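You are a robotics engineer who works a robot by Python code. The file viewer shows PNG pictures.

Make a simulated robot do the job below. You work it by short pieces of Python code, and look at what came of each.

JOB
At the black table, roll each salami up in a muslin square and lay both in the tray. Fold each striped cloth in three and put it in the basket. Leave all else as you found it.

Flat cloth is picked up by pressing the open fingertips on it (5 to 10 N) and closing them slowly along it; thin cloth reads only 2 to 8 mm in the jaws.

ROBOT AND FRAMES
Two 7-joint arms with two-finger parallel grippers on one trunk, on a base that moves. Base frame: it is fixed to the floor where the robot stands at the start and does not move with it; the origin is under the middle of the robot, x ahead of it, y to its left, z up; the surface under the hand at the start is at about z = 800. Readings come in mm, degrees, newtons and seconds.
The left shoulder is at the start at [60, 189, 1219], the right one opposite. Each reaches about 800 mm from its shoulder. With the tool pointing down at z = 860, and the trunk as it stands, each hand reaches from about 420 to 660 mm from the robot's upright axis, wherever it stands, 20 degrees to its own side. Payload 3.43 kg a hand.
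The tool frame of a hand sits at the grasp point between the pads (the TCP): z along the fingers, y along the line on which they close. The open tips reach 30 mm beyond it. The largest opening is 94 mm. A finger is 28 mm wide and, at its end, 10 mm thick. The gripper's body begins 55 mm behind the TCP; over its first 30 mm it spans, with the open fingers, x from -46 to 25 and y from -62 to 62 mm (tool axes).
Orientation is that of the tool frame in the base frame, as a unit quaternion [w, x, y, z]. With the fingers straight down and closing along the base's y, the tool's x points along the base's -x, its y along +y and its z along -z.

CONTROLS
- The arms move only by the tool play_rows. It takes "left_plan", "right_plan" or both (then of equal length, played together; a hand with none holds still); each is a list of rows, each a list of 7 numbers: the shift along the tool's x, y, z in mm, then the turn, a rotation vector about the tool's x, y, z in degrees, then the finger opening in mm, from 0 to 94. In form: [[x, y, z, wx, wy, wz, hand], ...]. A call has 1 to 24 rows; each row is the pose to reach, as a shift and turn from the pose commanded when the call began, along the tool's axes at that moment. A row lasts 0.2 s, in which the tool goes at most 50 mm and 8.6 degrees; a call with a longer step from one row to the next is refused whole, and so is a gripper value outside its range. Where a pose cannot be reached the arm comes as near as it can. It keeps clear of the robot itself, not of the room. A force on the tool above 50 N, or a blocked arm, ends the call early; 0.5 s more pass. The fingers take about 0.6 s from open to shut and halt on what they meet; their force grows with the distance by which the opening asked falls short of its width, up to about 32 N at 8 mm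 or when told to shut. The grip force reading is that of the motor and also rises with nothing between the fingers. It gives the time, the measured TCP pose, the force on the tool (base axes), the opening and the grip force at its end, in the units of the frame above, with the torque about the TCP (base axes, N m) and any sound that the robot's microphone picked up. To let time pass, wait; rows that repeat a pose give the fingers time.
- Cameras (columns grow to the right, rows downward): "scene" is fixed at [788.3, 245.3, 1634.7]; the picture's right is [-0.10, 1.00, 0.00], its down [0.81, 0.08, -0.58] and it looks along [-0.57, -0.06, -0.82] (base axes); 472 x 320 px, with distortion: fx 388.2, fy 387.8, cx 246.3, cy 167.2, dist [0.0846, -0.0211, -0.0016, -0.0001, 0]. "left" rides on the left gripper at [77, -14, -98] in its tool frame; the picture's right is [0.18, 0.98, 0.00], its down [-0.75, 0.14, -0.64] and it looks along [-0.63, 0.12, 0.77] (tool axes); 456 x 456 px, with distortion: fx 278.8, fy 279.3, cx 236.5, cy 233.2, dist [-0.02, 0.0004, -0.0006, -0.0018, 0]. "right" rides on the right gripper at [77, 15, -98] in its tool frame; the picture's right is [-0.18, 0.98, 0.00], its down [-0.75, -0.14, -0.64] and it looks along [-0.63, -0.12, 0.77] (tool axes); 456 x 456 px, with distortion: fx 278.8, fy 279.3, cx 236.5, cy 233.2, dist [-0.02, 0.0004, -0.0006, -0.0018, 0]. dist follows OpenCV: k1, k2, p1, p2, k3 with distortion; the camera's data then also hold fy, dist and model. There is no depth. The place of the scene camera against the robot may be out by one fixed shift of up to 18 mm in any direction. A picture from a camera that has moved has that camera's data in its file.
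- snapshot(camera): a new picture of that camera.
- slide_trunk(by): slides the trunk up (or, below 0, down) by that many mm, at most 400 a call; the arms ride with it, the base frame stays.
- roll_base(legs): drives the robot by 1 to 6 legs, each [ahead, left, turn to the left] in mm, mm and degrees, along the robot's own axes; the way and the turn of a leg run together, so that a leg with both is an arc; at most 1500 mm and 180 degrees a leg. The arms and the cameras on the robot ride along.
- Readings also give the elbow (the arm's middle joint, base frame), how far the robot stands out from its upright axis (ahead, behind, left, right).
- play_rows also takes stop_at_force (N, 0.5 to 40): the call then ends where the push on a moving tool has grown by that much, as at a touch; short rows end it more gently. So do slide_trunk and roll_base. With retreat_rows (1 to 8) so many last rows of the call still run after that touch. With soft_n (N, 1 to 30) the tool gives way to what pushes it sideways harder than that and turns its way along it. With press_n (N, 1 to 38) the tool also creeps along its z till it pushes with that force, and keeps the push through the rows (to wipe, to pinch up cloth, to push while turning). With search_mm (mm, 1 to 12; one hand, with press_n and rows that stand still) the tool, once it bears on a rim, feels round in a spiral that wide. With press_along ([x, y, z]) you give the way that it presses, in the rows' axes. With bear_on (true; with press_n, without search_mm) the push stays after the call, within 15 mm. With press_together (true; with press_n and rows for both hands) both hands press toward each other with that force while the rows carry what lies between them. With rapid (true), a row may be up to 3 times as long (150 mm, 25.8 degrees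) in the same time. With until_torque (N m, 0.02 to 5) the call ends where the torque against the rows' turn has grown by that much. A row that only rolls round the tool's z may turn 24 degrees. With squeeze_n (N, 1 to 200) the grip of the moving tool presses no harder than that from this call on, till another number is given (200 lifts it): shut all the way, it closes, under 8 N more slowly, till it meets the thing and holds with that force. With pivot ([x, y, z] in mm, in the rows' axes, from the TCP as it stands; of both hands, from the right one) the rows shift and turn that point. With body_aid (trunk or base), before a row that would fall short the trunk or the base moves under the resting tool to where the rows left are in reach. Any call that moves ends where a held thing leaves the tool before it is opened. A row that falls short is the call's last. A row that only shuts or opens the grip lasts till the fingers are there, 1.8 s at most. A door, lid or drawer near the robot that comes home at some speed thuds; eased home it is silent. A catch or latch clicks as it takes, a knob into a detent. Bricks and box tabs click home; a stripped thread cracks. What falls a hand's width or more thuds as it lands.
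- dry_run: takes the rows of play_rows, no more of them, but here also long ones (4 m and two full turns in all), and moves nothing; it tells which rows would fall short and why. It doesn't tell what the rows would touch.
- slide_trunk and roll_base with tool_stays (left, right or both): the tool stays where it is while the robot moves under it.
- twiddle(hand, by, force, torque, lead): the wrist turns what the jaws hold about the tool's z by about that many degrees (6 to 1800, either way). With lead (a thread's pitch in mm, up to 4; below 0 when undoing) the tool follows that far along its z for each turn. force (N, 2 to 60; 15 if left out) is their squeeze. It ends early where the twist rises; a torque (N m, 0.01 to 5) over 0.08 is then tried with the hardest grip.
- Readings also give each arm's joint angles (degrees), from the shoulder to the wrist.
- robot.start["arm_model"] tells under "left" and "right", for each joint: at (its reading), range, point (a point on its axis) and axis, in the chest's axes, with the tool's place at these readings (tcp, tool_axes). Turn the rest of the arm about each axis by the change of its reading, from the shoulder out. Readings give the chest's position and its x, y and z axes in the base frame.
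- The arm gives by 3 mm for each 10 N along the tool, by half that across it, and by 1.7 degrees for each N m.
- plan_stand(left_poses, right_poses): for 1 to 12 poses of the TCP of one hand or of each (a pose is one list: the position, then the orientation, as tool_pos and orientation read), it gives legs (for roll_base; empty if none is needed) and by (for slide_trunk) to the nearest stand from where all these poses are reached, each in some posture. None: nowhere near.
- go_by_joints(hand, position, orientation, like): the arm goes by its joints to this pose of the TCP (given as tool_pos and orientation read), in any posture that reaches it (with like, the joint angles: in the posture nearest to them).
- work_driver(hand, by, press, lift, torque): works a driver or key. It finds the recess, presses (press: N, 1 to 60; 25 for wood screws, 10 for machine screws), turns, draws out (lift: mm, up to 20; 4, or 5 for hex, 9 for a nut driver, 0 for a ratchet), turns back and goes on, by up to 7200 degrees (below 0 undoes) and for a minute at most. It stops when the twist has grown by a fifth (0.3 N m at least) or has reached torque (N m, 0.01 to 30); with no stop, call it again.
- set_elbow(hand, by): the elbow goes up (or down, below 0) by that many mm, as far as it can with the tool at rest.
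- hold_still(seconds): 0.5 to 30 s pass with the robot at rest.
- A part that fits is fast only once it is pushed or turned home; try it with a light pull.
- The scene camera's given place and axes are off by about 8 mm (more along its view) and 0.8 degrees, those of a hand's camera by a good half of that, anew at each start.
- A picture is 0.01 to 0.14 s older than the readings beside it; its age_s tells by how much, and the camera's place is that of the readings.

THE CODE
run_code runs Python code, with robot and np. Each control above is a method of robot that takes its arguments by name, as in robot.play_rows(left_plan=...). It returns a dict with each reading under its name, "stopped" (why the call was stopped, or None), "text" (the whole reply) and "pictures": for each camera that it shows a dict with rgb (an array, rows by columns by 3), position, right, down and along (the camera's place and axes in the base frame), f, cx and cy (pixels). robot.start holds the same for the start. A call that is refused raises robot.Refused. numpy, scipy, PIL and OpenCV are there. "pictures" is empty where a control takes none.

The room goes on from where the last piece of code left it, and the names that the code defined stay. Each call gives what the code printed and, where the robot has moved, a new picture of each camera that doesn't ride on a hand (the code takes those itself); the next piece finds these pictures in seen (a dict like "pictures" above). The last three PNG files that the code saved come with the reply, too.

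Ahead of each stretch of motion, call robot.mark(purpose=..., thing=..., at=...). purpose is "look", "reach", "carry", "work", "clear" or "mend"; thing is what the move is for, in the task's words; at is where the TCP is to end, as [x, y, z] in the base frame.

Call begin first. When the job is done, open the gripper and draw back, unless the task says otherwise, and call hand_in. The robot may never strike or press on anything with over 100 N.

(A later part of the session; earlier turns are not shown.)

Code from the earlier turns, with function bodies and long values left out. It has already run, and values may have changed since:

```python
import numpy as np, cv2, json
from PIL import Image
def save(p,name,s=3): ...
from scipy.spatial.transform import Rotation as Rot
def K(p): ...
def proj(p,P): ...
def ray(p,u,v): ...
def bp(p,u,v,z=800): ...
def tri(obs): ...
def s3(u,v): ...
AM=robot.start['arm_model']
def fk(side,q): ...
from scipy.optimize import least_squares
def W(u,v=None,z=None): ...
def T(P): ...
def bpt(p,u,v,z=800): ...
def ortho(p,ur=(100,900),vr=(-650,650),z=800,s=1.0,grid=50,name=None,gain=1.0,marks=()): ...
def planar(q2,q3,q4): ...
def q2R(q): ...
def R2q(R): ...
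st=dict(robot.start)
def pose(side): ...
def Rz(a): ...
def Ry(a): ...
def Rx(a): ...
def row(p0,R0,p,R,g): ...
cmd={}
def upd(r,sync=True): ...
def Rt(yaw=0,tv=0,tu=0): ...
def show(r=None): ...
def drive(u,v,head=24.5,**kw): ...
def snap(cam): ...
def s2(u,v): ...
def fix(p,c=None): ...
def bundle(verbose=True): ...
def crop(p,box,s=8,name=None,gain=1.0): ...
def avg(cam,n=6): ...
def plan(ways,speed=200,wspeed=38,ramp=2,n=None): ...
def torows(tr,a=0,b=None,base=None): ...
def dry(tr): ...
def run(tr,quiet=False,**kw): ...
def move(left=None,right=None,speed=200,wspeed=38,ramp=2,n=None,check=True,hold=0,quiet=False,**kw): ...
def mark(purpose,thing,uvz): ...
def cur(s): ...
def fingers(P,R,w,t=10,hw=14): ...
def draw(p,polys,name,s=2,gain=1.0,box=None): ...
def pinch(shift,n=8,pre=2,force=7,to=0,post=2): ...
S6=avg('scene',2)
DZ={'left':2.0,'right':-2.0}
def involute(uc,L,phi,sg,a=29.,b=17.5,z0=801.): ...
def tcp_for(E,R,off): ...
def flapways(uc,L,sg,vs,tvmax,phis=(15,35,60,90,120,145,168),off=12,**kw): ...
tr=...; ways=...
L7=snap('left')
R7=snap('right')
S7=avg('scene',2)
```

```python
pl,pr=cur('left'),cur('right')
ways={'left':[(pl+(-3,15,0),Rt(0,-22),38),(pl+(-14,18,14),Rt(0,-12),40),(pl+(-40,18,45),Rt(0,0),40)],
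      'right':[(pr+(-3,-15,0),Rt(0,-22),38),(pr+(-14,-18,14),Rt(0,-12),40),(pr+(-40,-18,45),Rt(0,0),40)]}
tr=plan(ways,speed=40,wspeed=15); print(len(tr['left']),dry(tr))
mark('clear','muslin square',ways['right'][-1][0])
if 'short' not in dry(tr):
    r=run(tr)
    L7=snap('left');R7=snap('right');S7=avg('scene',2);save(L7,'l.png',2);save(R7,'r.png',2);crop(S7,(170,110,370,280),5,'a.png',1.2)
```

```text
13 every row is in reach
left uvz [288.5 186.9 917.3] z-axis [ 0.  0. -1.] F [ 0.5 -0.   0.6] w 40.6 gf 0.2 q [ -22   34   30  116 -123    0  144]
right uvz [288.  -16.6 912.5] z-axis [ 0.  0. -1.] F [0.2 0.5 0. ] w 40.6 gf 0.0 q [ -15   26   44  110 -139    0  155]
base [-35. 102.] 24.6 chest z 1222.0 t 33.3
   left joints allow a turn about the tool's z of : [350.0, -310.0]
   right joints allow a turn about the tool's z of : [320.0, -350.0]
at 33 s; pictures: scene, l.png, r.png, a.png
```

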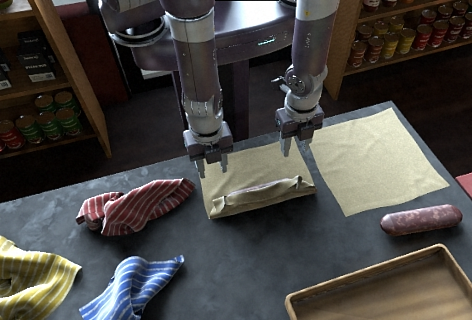

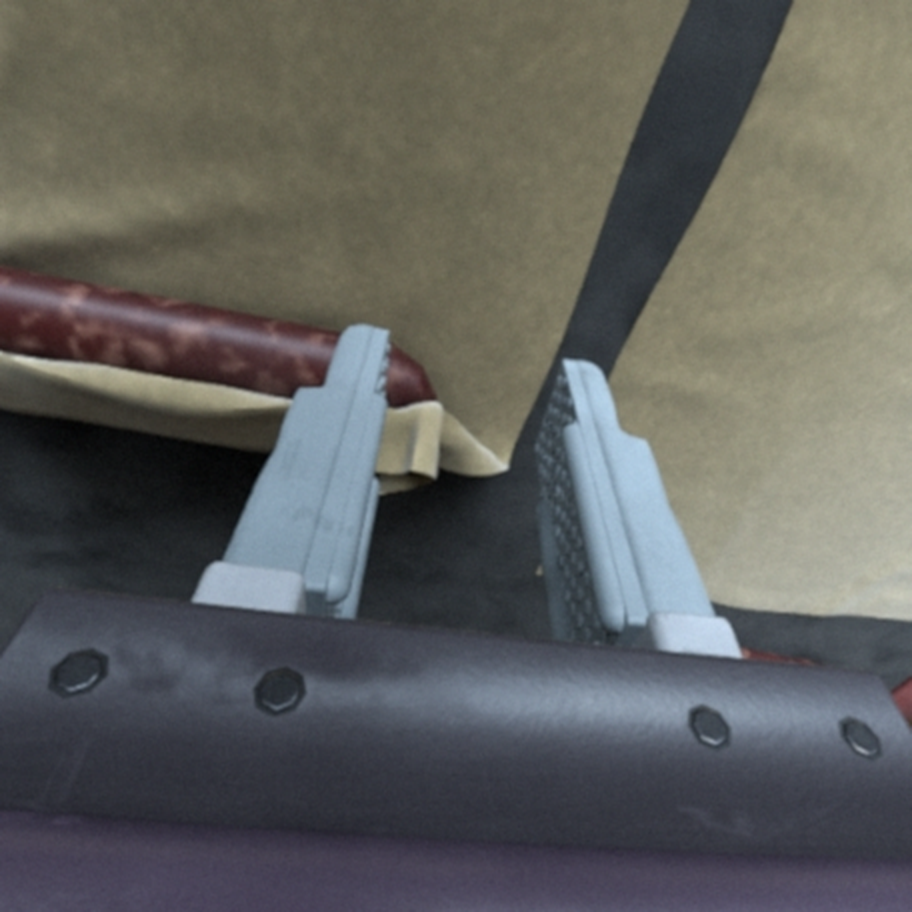

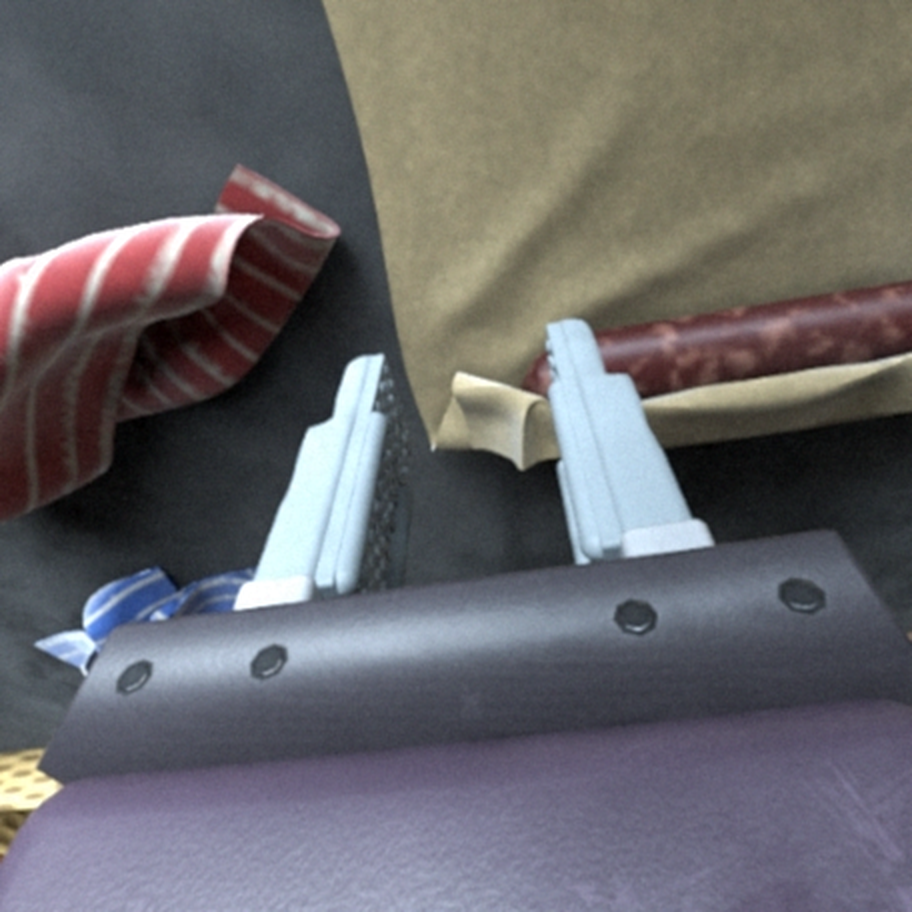

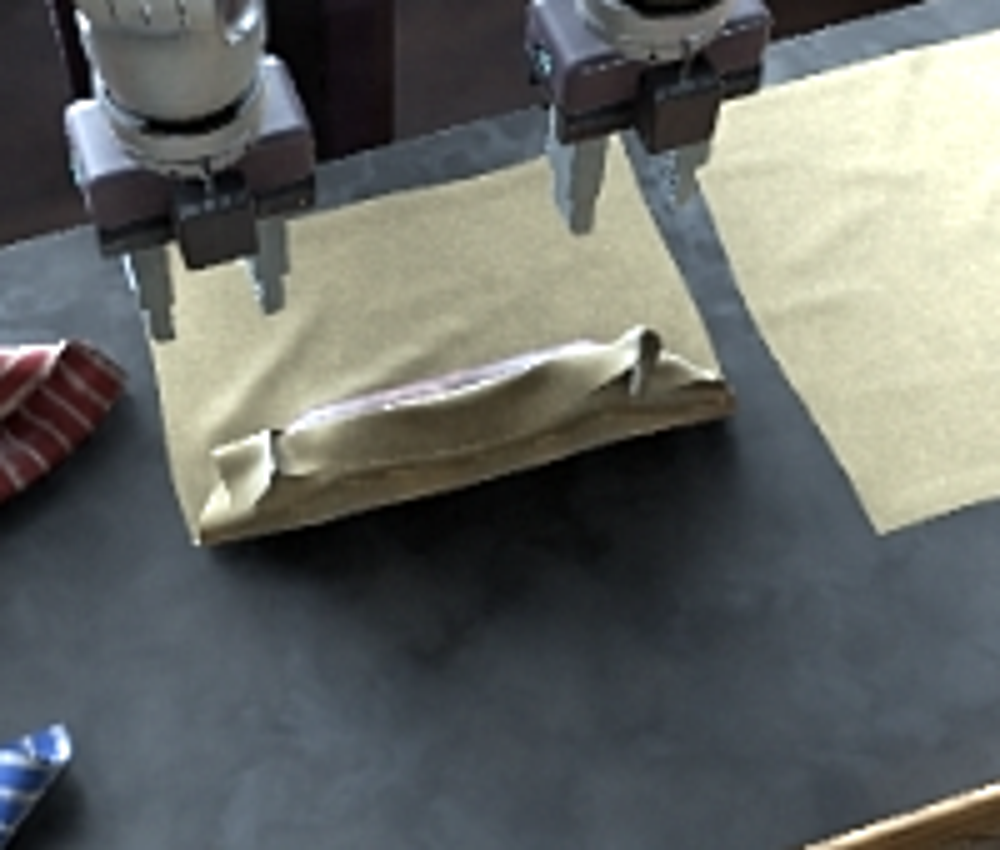

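```python
a=[ortho(fix(p),(280,420),(-70,250),z=835,s=3.5,gain=g,grid=20) for p,g in((S7,1.3),(L7,1.3),(R7,1.3))]
Image.fromarray(np.vstack(a)).save('o1.png')
```

```text
at 33 s; pictures: o1.png
```

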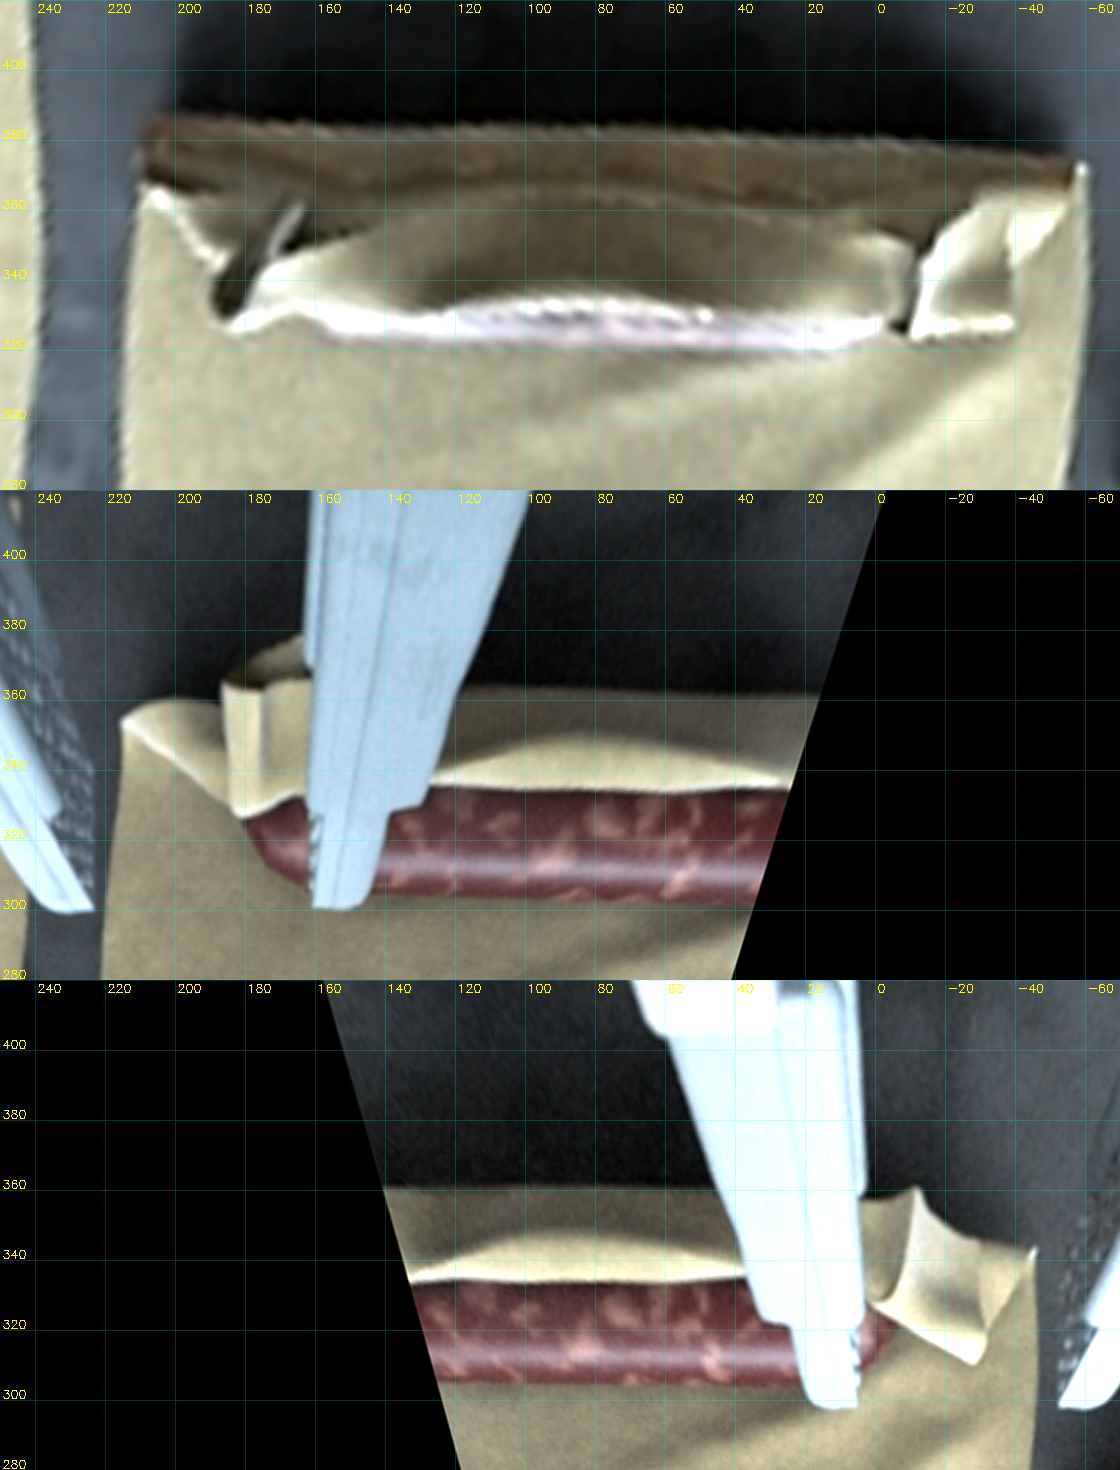

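```python
mark('mend','muslin square',(368,86,880))
ways={'left':[((215,200,925),Rt(-90),30)],'right':[((368,86,885),Rt(0),64)]}
tr=plan(ways,speed=150); print(len(tr['left']),dry(tr))
if 'short' not in dry(tr): r=run(tr)
```

```text
14 right hand would fall short: row 8, 9, 10, 11, 12, 13, 14 (row 8: the arm can't take that pose from this posture; short by 10.0 mm and 0.0 degrees; another posture of the arm reaches the last pose; with body_aid the robot looks for a place from which the rows are in reach)
at 33 s; pictures: scene
```

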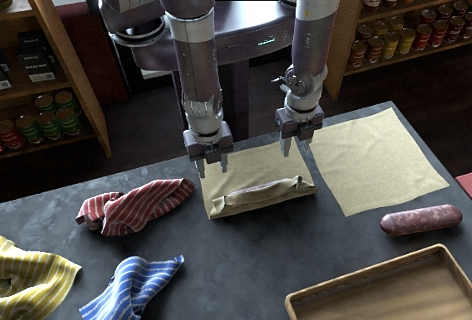

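```python
def chest():
    return np.array(st['chest position']),np.array(st['chest axes']).T
def ik(side,uvz,R,q0=None,q6=None,base=None):
    c,A=chest() if base is None else base
    p=A.T@(W(np.array(uvz,float))-c); Rl=A.T@R
    rg=np.array(AM[side]['range']); 
    if q0 is None: q0=[0,35,35,95,0,15,0]
    q0=np.clip(np.array(q0,float),rg[:,0]+1,rg[:,1]-1)
    def f(q):
        t,Rq,_=fk(side,q); U_,_,Vt=np.linalg.svd(Rq); Rq=U_@Vt
        return np.concatenate([t-p,3*Rot.from_matrix(Rq.T@Rl).as_rotvec(degrees=True),0.01*(q-q0),[0.2*(q[5]-q6)] if q6 is not None else []])
    o=least_squares(f,q0,bounds=(rg[:,0],rg[:,1])); return o.x,np.linalg.norm(o.fun[:6])
def joints(side,uvz,R,like=None,q6=None):
    q,e=ik(side,uvz,R,like,q6); print('like',np.round(q),round(e,1))
    r=robot.go_by_joints(hand=side,position=[float(x) for x in W(np.array(uvz,float))],orientation=[float(x) for x in R2q(R)],like=[float(x) for x in q])
    upd(r,sync=False); cmd[side]=pose(side); show(r); return r
for a in [('left',(215,200,925),Rt(-90),[-20,30,40,110,0,5,110]),('left',(186,160,831),Rt(-90),[-20,30,40,110,0,5,110]),('right',(368,86,885),Rt(0),None),('right',(186,10,831),Rt(90),[-20,30,40,110,0,5,-60])]:
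    q,e=ik(*a); print(np.round(q),e)
```

```text
[-25.   4.  67. 109. 123.   0. 172.] 0.010596212231186983
[-39.   9.  95.  76. 136.   0. 172.] 0.6767916719105311
[-27.  43.  33.  87.  -0.  16.  28.] 0.00447087213806166
[-32.  39.  55. 108.   0. -22. -57.] 0.0019803632047586616
at 33 s; pictures: none, as the robot has not moved
```

```python
mark('reach','muslin square',(200,200,905))
joints('left',(205,205,905),Rt(-90),[-25,30,40,115,0,-10,-65])
mark('mend','muslin square',(368,86,880))
joints('right',(368,86,885),Rt(0))
R8=snap('right');L8=snap('left');save(R8,'r.png',2);save(L8,'l.png',2)
```

```text
like [-25.  27.  45. 123.  -0. -15. -65.] 0.0
left uvz [205.  205.3 905.3] z-axis [ 0. -0. -1.] F [0.2 0.  0.2] w 40.6 gf 0.0 q [-26  25  46 123   0 -15 -65]
right uvz [288.3 -16.6 912.3] z-axis [ 0.  0. -1.] F [-0.  -0.3  0.1] w 40.6 gf 0.0 q [ -15   26   42  111 -139    0  155]
base [-35. 102.] 24.6 chest z 1220.4 t 36.8
like [-27.  43.  33.  87.  -0.  16.  28.] 0.0
left uvz [204.8 205.5 905.3] z-axis [ 0. -0. -1.] F [ 0.1 -0.   0.3] w 40.6 gf 0.1 q [-26  25  46 123   0 -15 -65]
right uvz [368.2  86.9 885. ] z-axis [-0.  0. -1.] F [-0.1  0.1  0.1] w 40.6 gf 0.0 q [-27  66 -12 115   1  11  27]
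base [-35. 102.] 24.6 chest z 1219.8 t 39.7
at 40 s; pictures: scene, r.png, l.png
```

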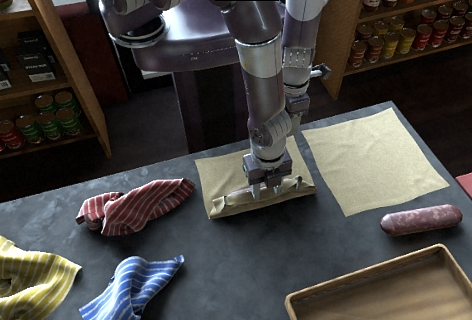

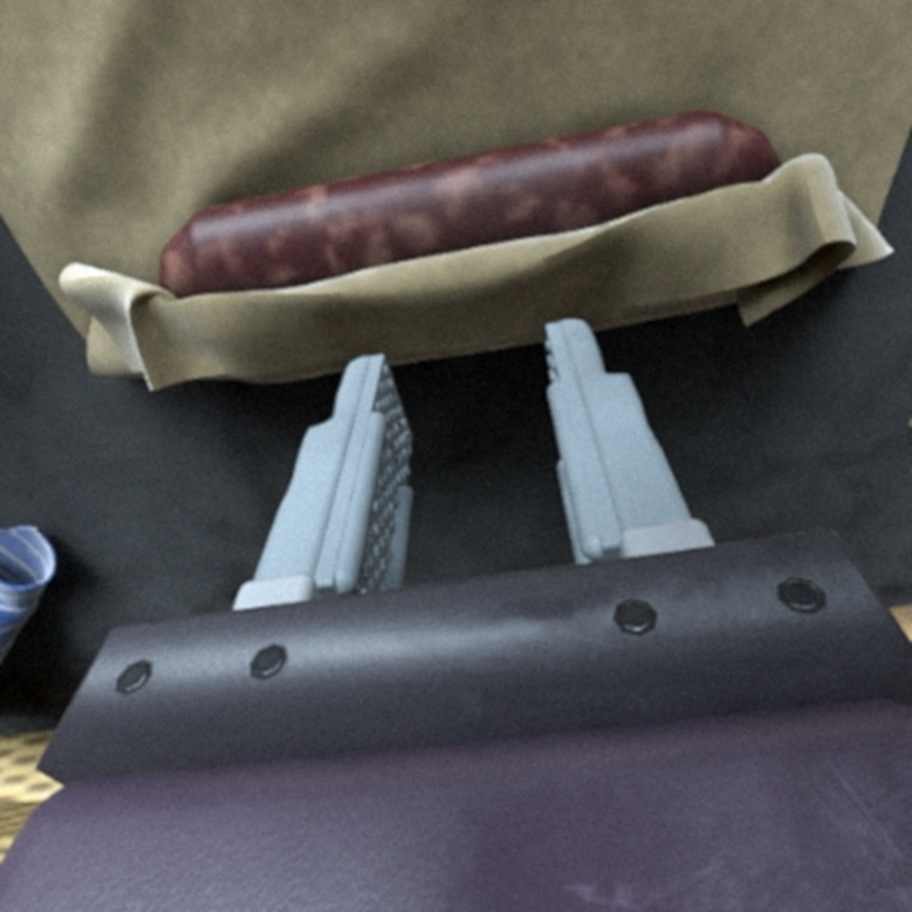

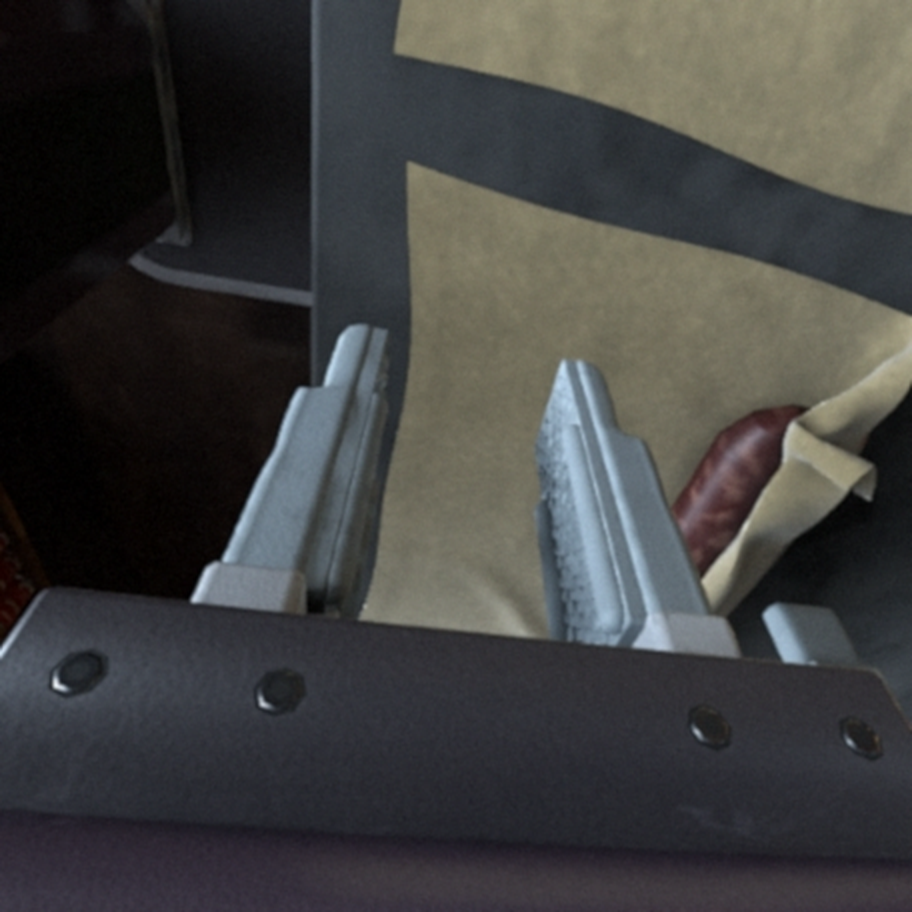

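```python
def rayz(p,u,v,zs=(825,835,845)): return [np.round(bpt(fix(p),u,v,z)[:2],1).tolist() for z in zs]
print('sil',rayz(R8,*s2(450,160)),'fold',rayz(R8,*s2(470,250)),'edge',rayz(R8,*s2(480,347)))
print('left pleat corner',T(tri([(fix(R8),*s2(855,243)),(fix(L8),*s2(874,470)),(fix(L7),*s2(436,477))])[0]))
print('right pleat corner',T(tri([(fix(R8),*s2(153,388)),(fix(R7),*s2(522,469))])[0]))
print('near edge',[rayz(L8,*s2(*q),(803,)) for q in((408,162),(411,300),(395,470),(365,610))],'table edge',rayz(L8,*s2(312,150),(802,)))
ortho(fix(R8),(280,420),(-70,250),z=835,s=3.5,gain=1.3,grid=20,name='o1.png');
```

```text
sil [[319.9, 89.2], [318.2, 89.9], [316.4, 90.6]] fold [[343.2, 89.7], [340.0, 90.4], [336.8, 91.1]] edge [[373.4, 86.9], [368.3, 87.7], [363.2, 88.6]]
left pleat corner [353.59022344 185.15830605 848.5850119 ]
right pleat corner [359.63319715 -11.95235406 837.76055156]
near edge [[[176.6, 241.8]], [[183.0, 196.0]], [[185.5, 112.1]], [[178.9, 0.2]]] table edge [[146.0, 239.3]]
at 40 s; pictures: o1.png
```

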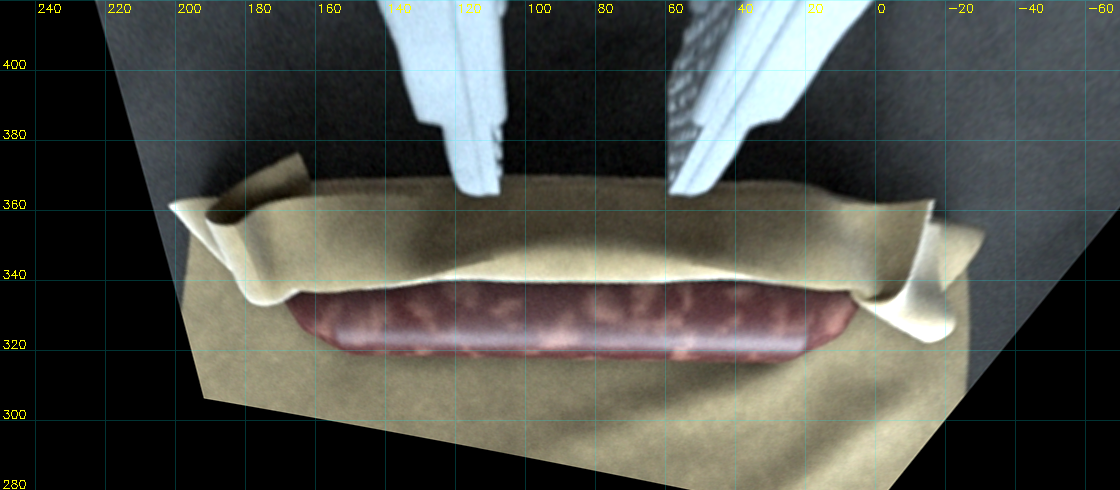

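```python
mark('mend','muslin square',(298,86,852))
move(right=[((394,86,872),Rt(0),66),((401,86,848),None,66)],speed=80,quiet=True)
lead=[(380,819),(374,825.5),(364,831),(348,833.5),(322,833),(304,831),(292,826),(284,820)]
r=move(right=[((u+14,86,z+30),None,None) for u,z in lead],speed=35,ramp=0,stop_at_force=5)
R8=snap('right');L8=snap('left');S8=avg('scene',2);save(R8,'r.png',2);save(L8,'l.png',2);crop(S8,(170,110,370,280),5,'a.png',1.2)
```

```text
left uvz [204.8 205.6 905.3] z-axis [ 0. -0. -1.] F [ 0.2 -0.1  0.3] w 40.6 gf 0.1 q [-26  25  46 123   0 -14 -65]
right uvz [297.3  85.6 850.7] z-axis [-0. -0. -1.] F [-0.1  0.   0.4] w 66.7 gf 0.1 q [-33  66  -4 122   0  -4  34]
base [-35. 102.] 24.6 chest z 1219.8 t 46.1
   right joints allow a turn about the tool's z of : [300.0, -200.0]
at 46 s; pictures: scene, r.png, l.png, a.png
```

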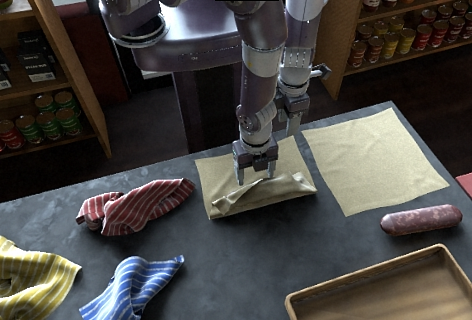

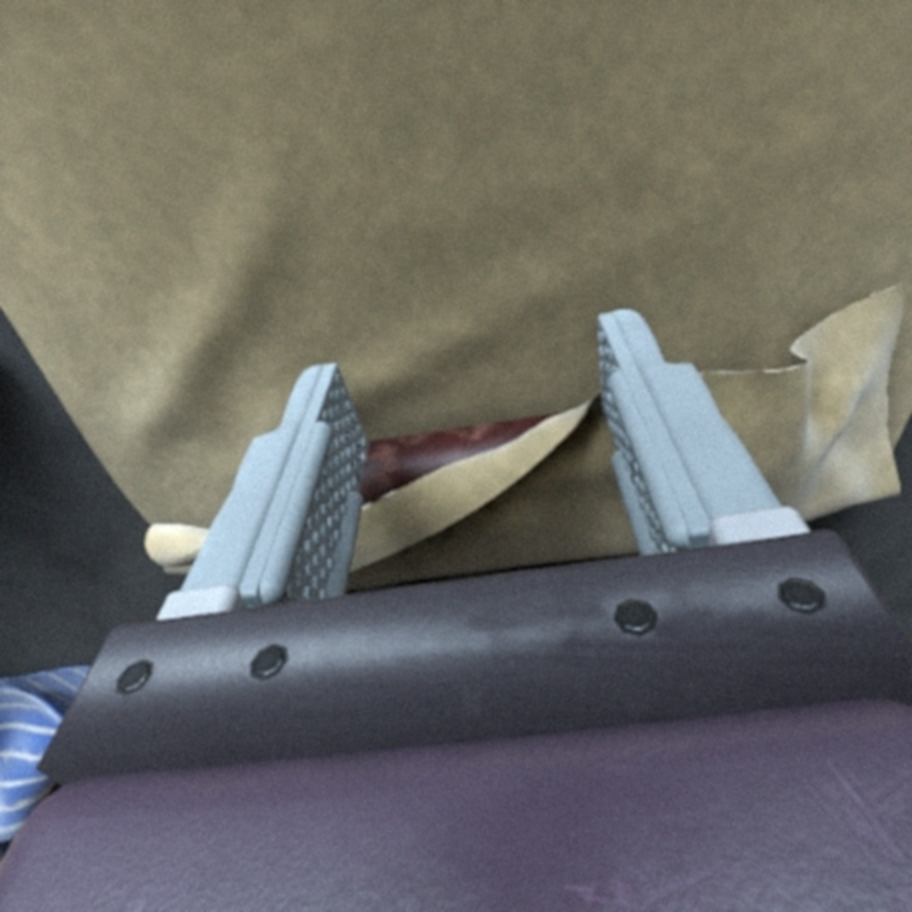

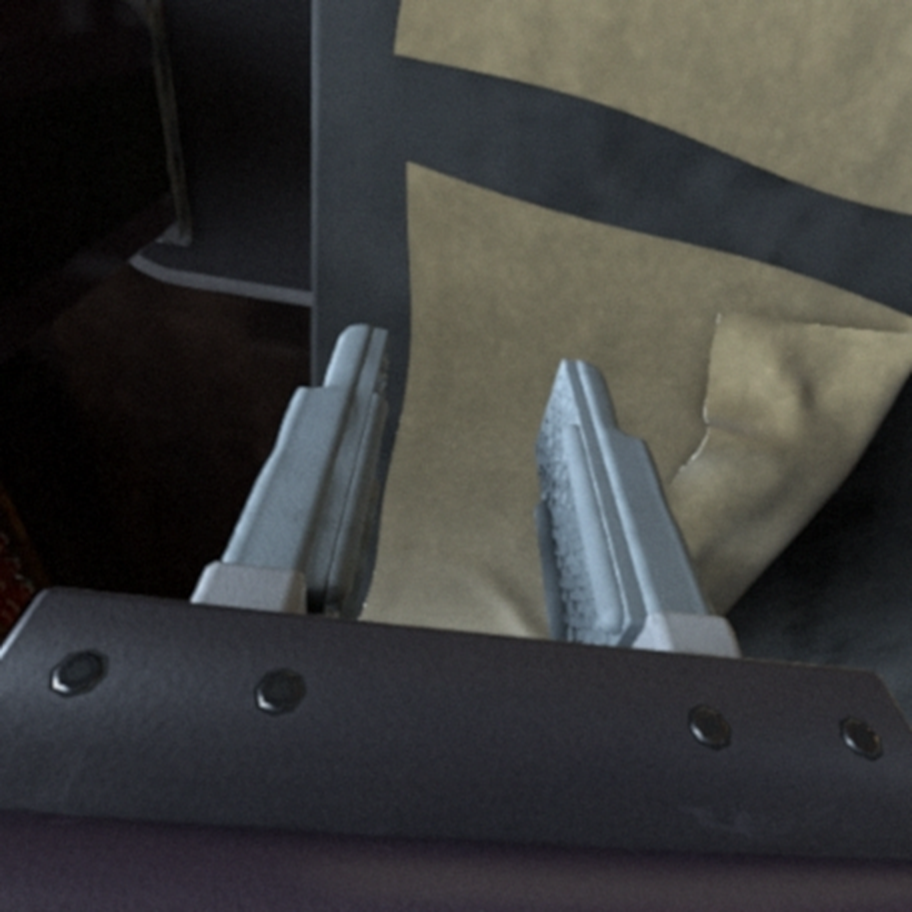

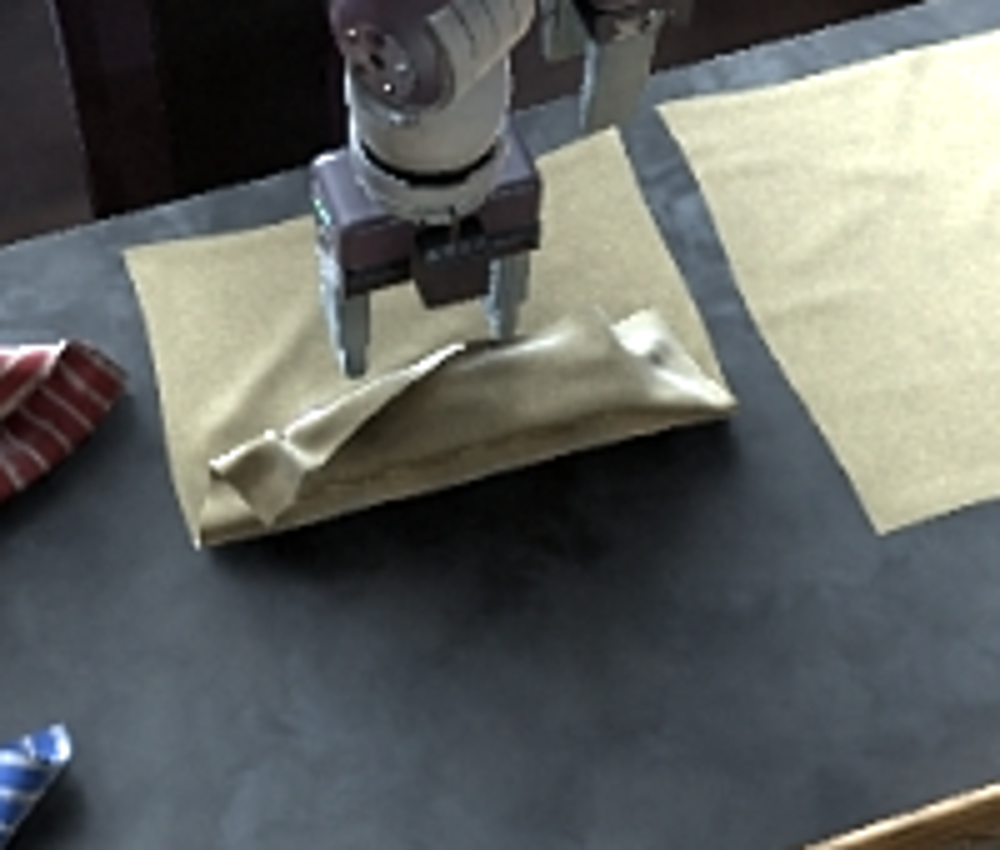

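```python
mark('mend','muslin square',(298,18,852))
move(right=[((305,72,880),None,50),((385,22,884),None,30),((403,17,866),None,28),((403,17,848),None,28)],speed=130,quiet=True)
lead=[(380,819),(374,825),(364,830.5),(348,833),(322,832.5),(304,830),(292,825),(284,820)]
r=move(right=[((u+14,17,z+30),None,None) for u,z in lead],speed=35,ramp=0,stop_at_force=5)
R8=snap('right');L8=snap('left');S8=avg('scene',2);save(R8,'r.png',2);crop(S8,(170,110,370,280),5,'a.png',1.2)
```

```text
left uvz [204.8 205.3 905.3] z-axis [ 0. -0. -1.] F [-0.2 -0.   0.3] w 40.6 gf 0.0 q [-26  25  46 123   0 -14 -65]
right uvz [297.7  16.2 849.9] z-axis [-0.  0. -1.] F [0.  0.1 0.4] w 27.9 gf 0.1 q [-21  61   5 124   0 -10  22]
base [-35. 102.] 24.6 chest z 1219.8 t 53.3
   right joints allow a turn about the tool's z of : [150.0, -190.0]
at 53 s; pictures: scene, r.png, a.png
```

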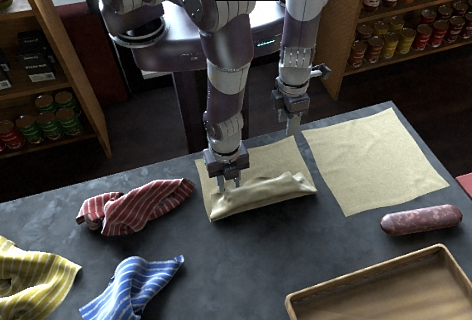

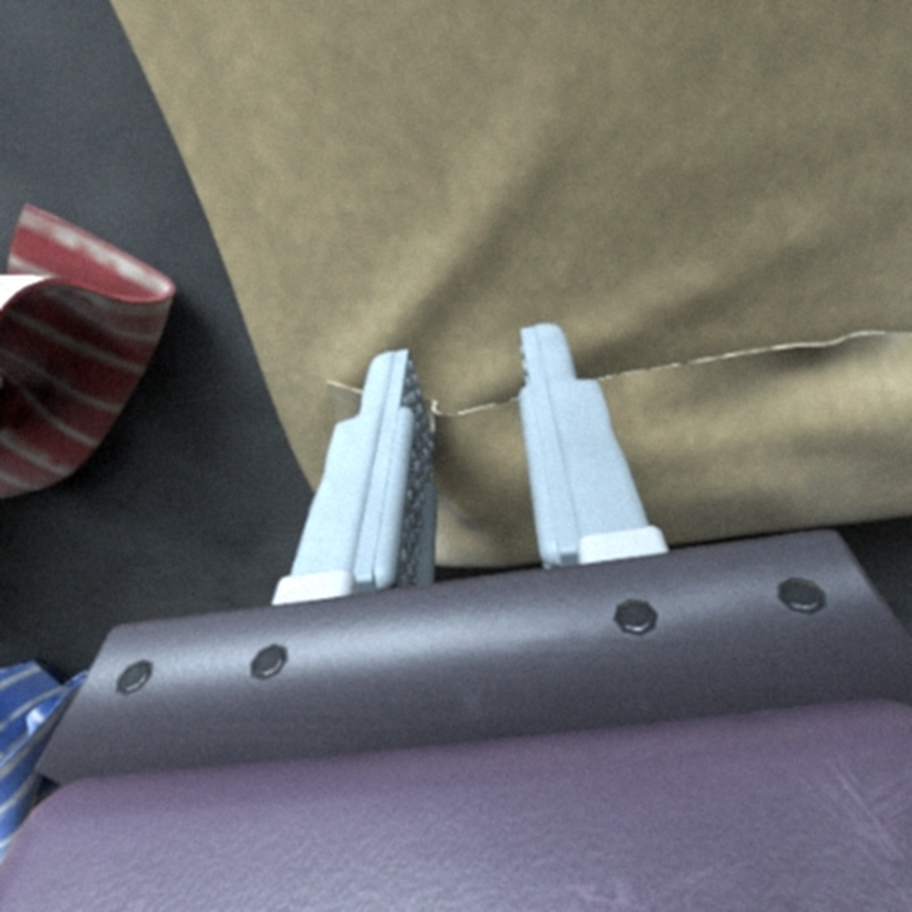

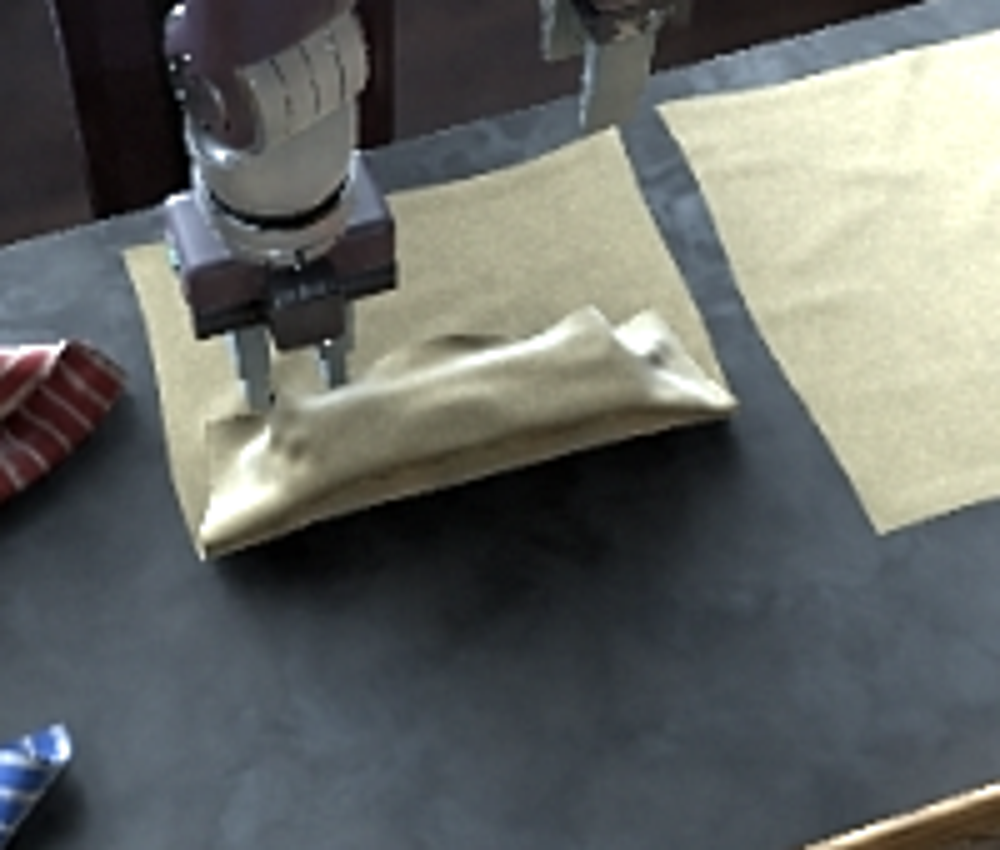

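```python
mark('reach','muslin square',(198,8,865))
move(left=[((203,168,868),Rt(-90),28)],right=[((198,6,864),Rt(90),28)],speed=150)
L9=snap('left');R9=snap('right')
a=[ortho(fix(L9),(130,260),(-70,260),z=802.5,s=3.5,gain=1.3,grid=10),ortho(fix(R9),(130,260),(-70,260),z=798.5,s=3.5,gain=1.3,grid=10)]
Image.fromarray(np.vstack(a)).save('o1.png')
```

```text
left uvz [202.3 168.3 867.5] z-axis [-0.  0. -1.] F [-0.2  0.1  0.6] w 28.5 gf 0.1 q [-35  31  50 113   0 -13 -56]
right uvz [198.3   4.9 864.2] z-axis [ 0.  0. -1.] F [ 0.1 -0.1  0.1] w 27.9 gf 0.1 q [-29  57  14 138   0 -30 -61]
base [-35. 102.] 24.6 chest z 1216.9 t 56.4
   left joints allow a turn about the tool's z of : [110.0, -360.0]
   right joints allow a turn about the tool's z of : [230.0, -110.0]
at 56 s; pictures: scene, o1.png
```

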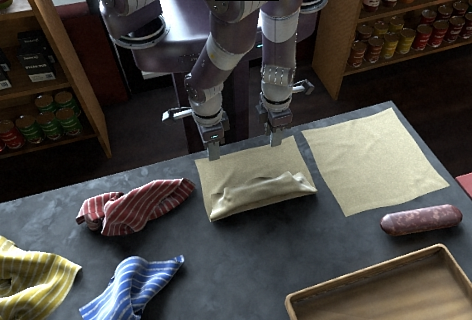

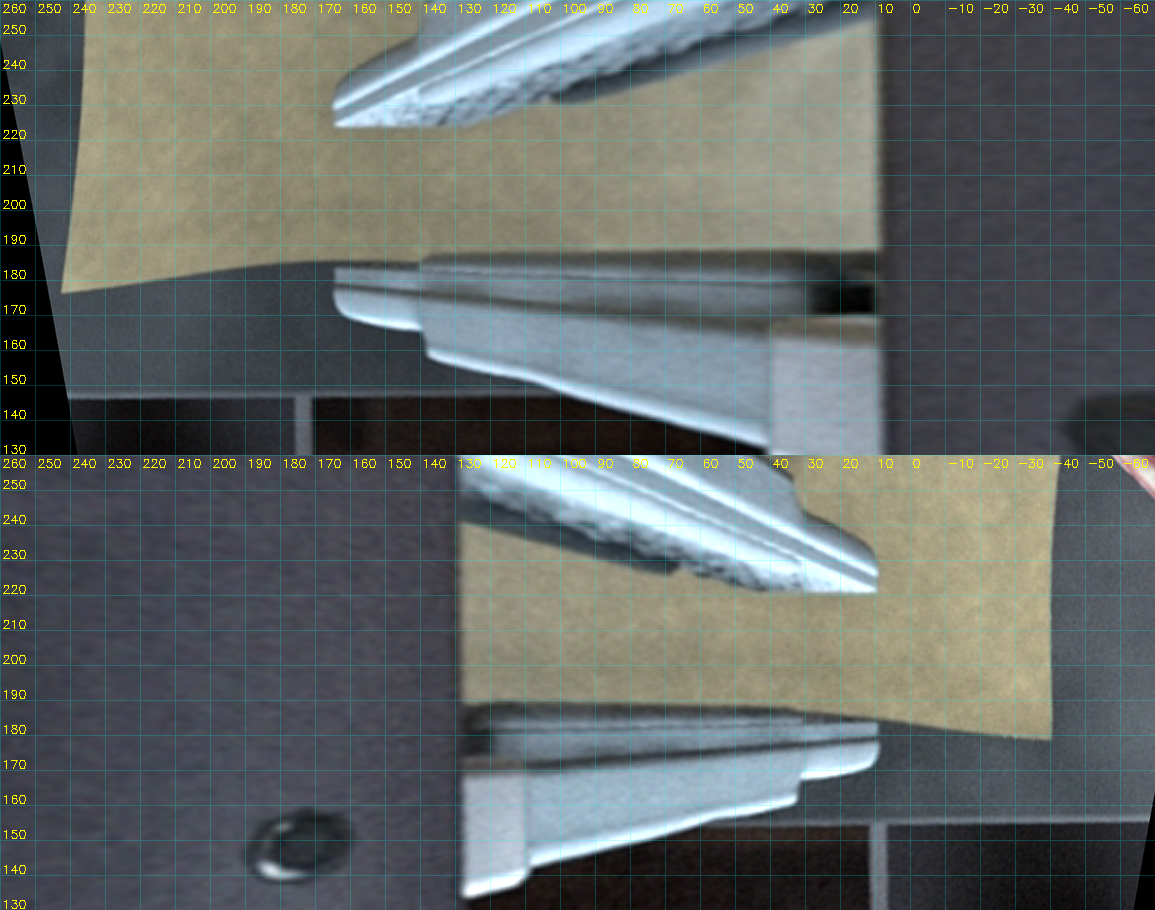

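```python
move(left=[((204.5,176,835),None,None)],right=[((203.5,16,831),None,None)],speed=100,quiet=True)
r=pinch({'left':(12,0,0),'right':(12,0,0)},n=7,pre=4)
L6=snap('left');R6=snap('right');save(L6,'l.png',2);save(R6,'r.png',2)
```

```text
STOPPED: stopped in row 4 (right hand): the arm was blocked (forearm on the other arm); the commanded pose is now the measured one
left uvz [204.2 172.  851.6] z-axis [-0.  0. -1.] F [0.2 0.4 0. ] w 28.5 gf 0.1 q [-34  34  51 110   0 -15 -57]
right uvz [200.9   9.  846.8] z-axis [-0.01 -0.   -1.  ] F [-0.1  0.   0.1] w 27.9 gf 0.2 q [-29  60  15 135   0 -29 -60]
base [-35. 102.] 24.6 chest z 1217.0 t 57.9
   left joints allow a turn about the tool's z of : [110.0, -230.0]
   right joints allow a turn about the tool's z of : [230.0, -110.0]
   the left forearm leant on something, up to 46 N : 
   hardest press of base, trunk or arm so far : 43 N
   stops so far : 1
   stopped in row 4 (right hand) : the arm was blocked (forearm on the other arm); the commanded pose is now the measured one
STOPPED: stopped in row 4 (left hand): the arm was blocked (forearm on the other arm); the commanded pose is now the measured one
left uvz [203.9 172.8 847.5] z-axis [-0.  0. -1.] F [0.  0.3 0.9] w 28.5 gf 0.2 q [-34  35  51 109   0 -16 -57]
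right uvz [201.9   8.6 842.6] z-axis [-0.01 -0.   -1.  ] F [-0.2 -0.   0.4] w 27.9 gf 0.0 q [-29  61  15 134   0 -30 -59]
base [-35. 102.] 24.6 chest z 1217.0 t 59.1
   left joints allow a turn about the tool's z of : [110.0, -230.0]
   right joints allow a turn about the tool's z of : [230.0, -110.0]
   the left forearm leant on something, up to 58 N : 
   hardest press of base, trunk or arm so far : 57 N
   stops so far : 2
   stopped in row 4 (left hand) : the arm was blocked (forearm on the other arm); the commanded pose is now the measured one
at 59 s; hardest press of base, trunk or arm so far: 57 N; pictures: scene, l.png, r.png
```

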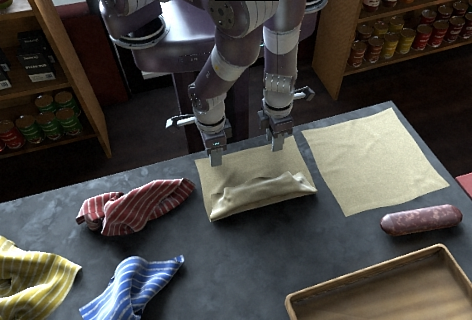

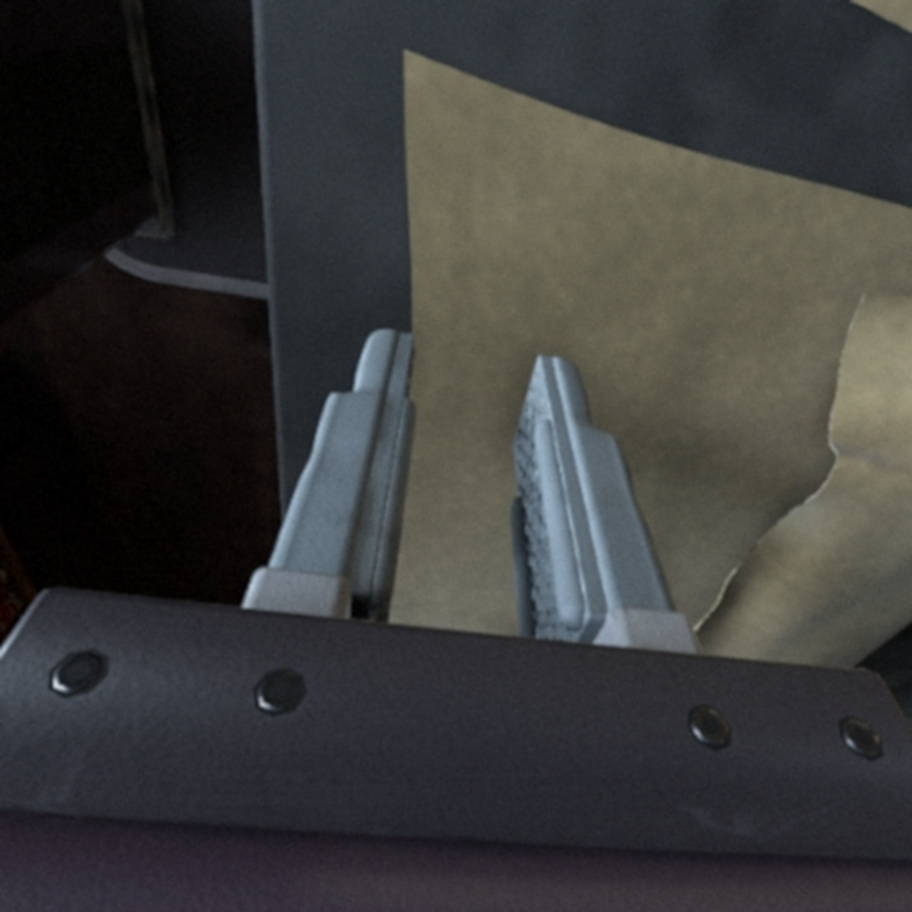

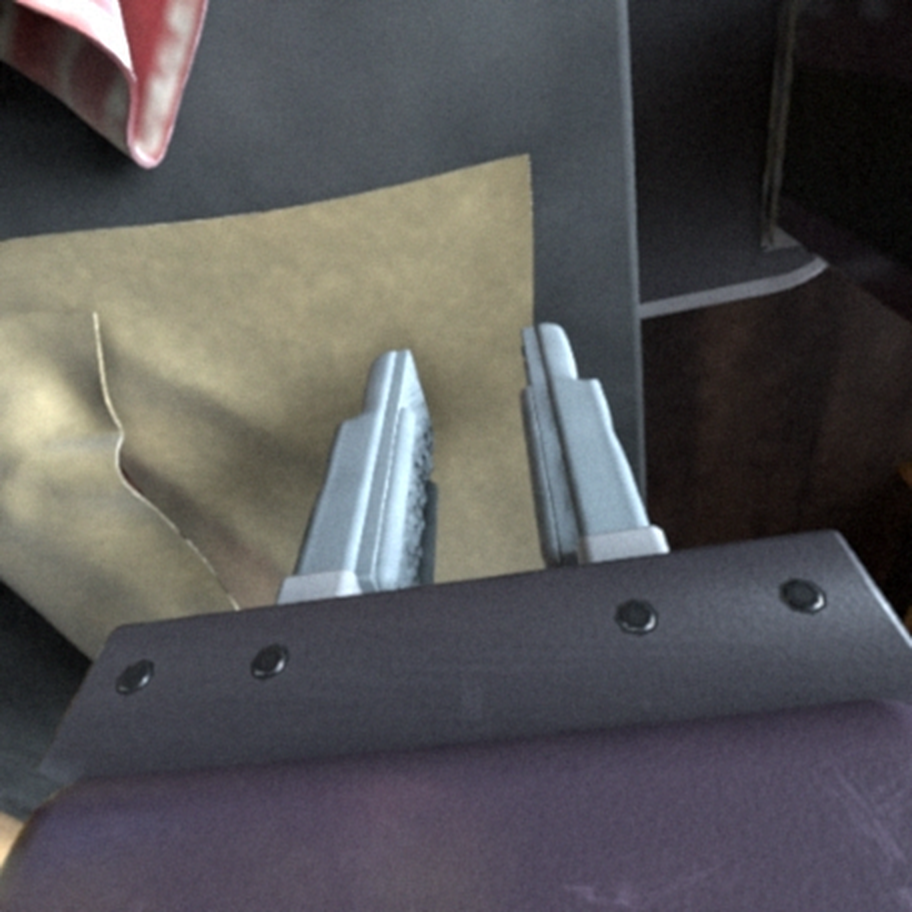

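```python
def links(side,q,base=None):
    c,A=chest() if base is None else base
    t,R,P=fk(side,q); return T(np.vstack([P,t])@A.T+c)
def segs(P):
    idx=[(1,2),(2,3),(3,4),(4,5),(5,6),(6,7)]
    return np.vstack([P[a]+(P[b]-P[a])*np.linspace(0,1,8)[:,None] for a,b in idx])
def gap(ql,qr,base=None):
    a=segs(links('left',ql,base));b=segs(links('right',qr,base)); D=np.linalg.norm(a[:,None]-b[None],axis=2); i,j=np.unravel_index(D.argmin(),D.shape); return round(D.min(),1),np.round(a[i]),np.round(b[j])
ql,qr=st['left_joint angles'],st['right_joint angles']
print(np.round(links('left',ql)));print(np.round(links('right',qr))); print(gap(ql,qr))
for vl,vr in((176,16),(195,0),(200,-5),(205,-10)):
    a,_=ik('left',(204,vl,832),Rt(-90),ql);b,_=ik('right',(203,vr,828),Rt(90),qr); print(vl,vr,gap(a,b))
```

```text
[[  27.  287. 1118.]
 [  27.  286. 1218.]
 [ 104.  236. 1348.]
 [ 238.  148. 1323.]
 [ 246.  143. 1230.]
 [ 204.  171. 1053.]
 [ 204.  171.  983.]
 [ 204.  171.  848.]]
[[  32.  -91. 1117.]
 [  32.  -91. 1217.]
 [ 152.  -22. 1294.]
 [ 293.   58. 1300.]
 [ 282.   52. 1208.]
 [ 202.    7. 1048.]
 [ 202.    7.  978.]
 [ 202.    7.  843.]]
(np.float64(97.1), array([ 246.,  143., 1230.]), array([ 285.,   54., 1234.]))
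176 16 (np.float64(87.7), array([ 251.,  146., 1212.]), array([ 283.,   65., 1220.]))
195 0 (np.float64(125.3), array([ 257.,  167., 1224.]), array([ 293.,   47., 1230.]))
200 -5 (np.float64(136.9), array([ 258.,  173., 1250.]), array([ 300.,   43., 1255.]))
205 -10 (np.float64(148.6), array([ 260.,  179., 1263.]), array([ 305.,   38., 1267.]))
at 59 s; hardest press of base, trunk or arm so far: 57 N; pictures: none, as the robot has not moved
```

```python
def mingap(tr):
    q={s:np.array(st[s+'_joint angles']) for s in('left','right')}; N=len(next(iter(tr.values()))); g=[]
    for i in list(range(1,N,2))+[N-1]:
        for s in tr: q[s],_=ik(s,T(tr[s][i][0]),tr[s][i][1],q[s])
        g.append(gap(q['left'],q['right'])[0])
    return np.array(g),q
_run=run
def run(tr,quiet=False,allow=False,**kw):
    r=_run(tr,quiet,**kw)
    if r.get('stopped') and not ('stop_at_force' in kw and 'as much as was asked' in r['stopped']) and not allow: raise RuntimeError(r['stopped'])
    return r
def move(left=None,right=None,speed=200,wspeed=38,ramp=2,n=None,check=True,hold=0,quiet=False,gapmin=125,**kw):
    ways={s:w for s,w in(('left',left),('right',right)) if w}
    tr=plan(ways,speed,wspeed,ramp,n)
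    for s in tr: tr[s]+= [tr[s][-1]]*hold
    if check:
        t=dry(tr)
        if 'short' in t: print('DRY:',t); raise RuntimeError('would fall short')
        g,q=mingap(tr)
        if g.min()<gapmin: print('gap',g); raise RuntimeError('arms too near')
    return run(tr,quiet,**kw)
mark('mend','muslin square',(202,-5,831))
move(left=[((203,196,845),Rt(-90),None),((202,200,835),None,None)],right=[((202,-3,840),Rt(90),None),((202,-6,831),None,None)],speed=60,gapmin=100)
print(gap(st['left_joint angles'],st['right_joint angles']))
```

```text
left uvz [201.6 199.6 835. ] z-axis [ 0. -0. -1.] F [0.2 0.1 0.2] w 0.0 gf 25.1 q [-28  37  54 109   0 -20 -63]
right uvz [201.9  -5.7 831.3] z-axis [ 0. -0. -1.] F [-0.2  0.1  0.1] w 0.0 gf 25.2 q [-26  63  16 133   0 -32 -64]
base [-35. 102.] 24.6 chest z 1217.0 t 60.5
   left joints allow a turn about the tool's z of : [110.0, -230.0]
   right joints allow a turn about the tool's z of : [230.0, -100.0]
   the left forearm leant on something, up to 19 N : 
   hardest press of base, trunk or arm so far : 57 N
   stops so far : 2
(np.float64(137.1), array([ 256.,  171., 1240.]), array([ 298.,   40., 1245.]))
at 60 s; hardest press of base, trunk or arm so far: 57 N; pictures: scene
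```

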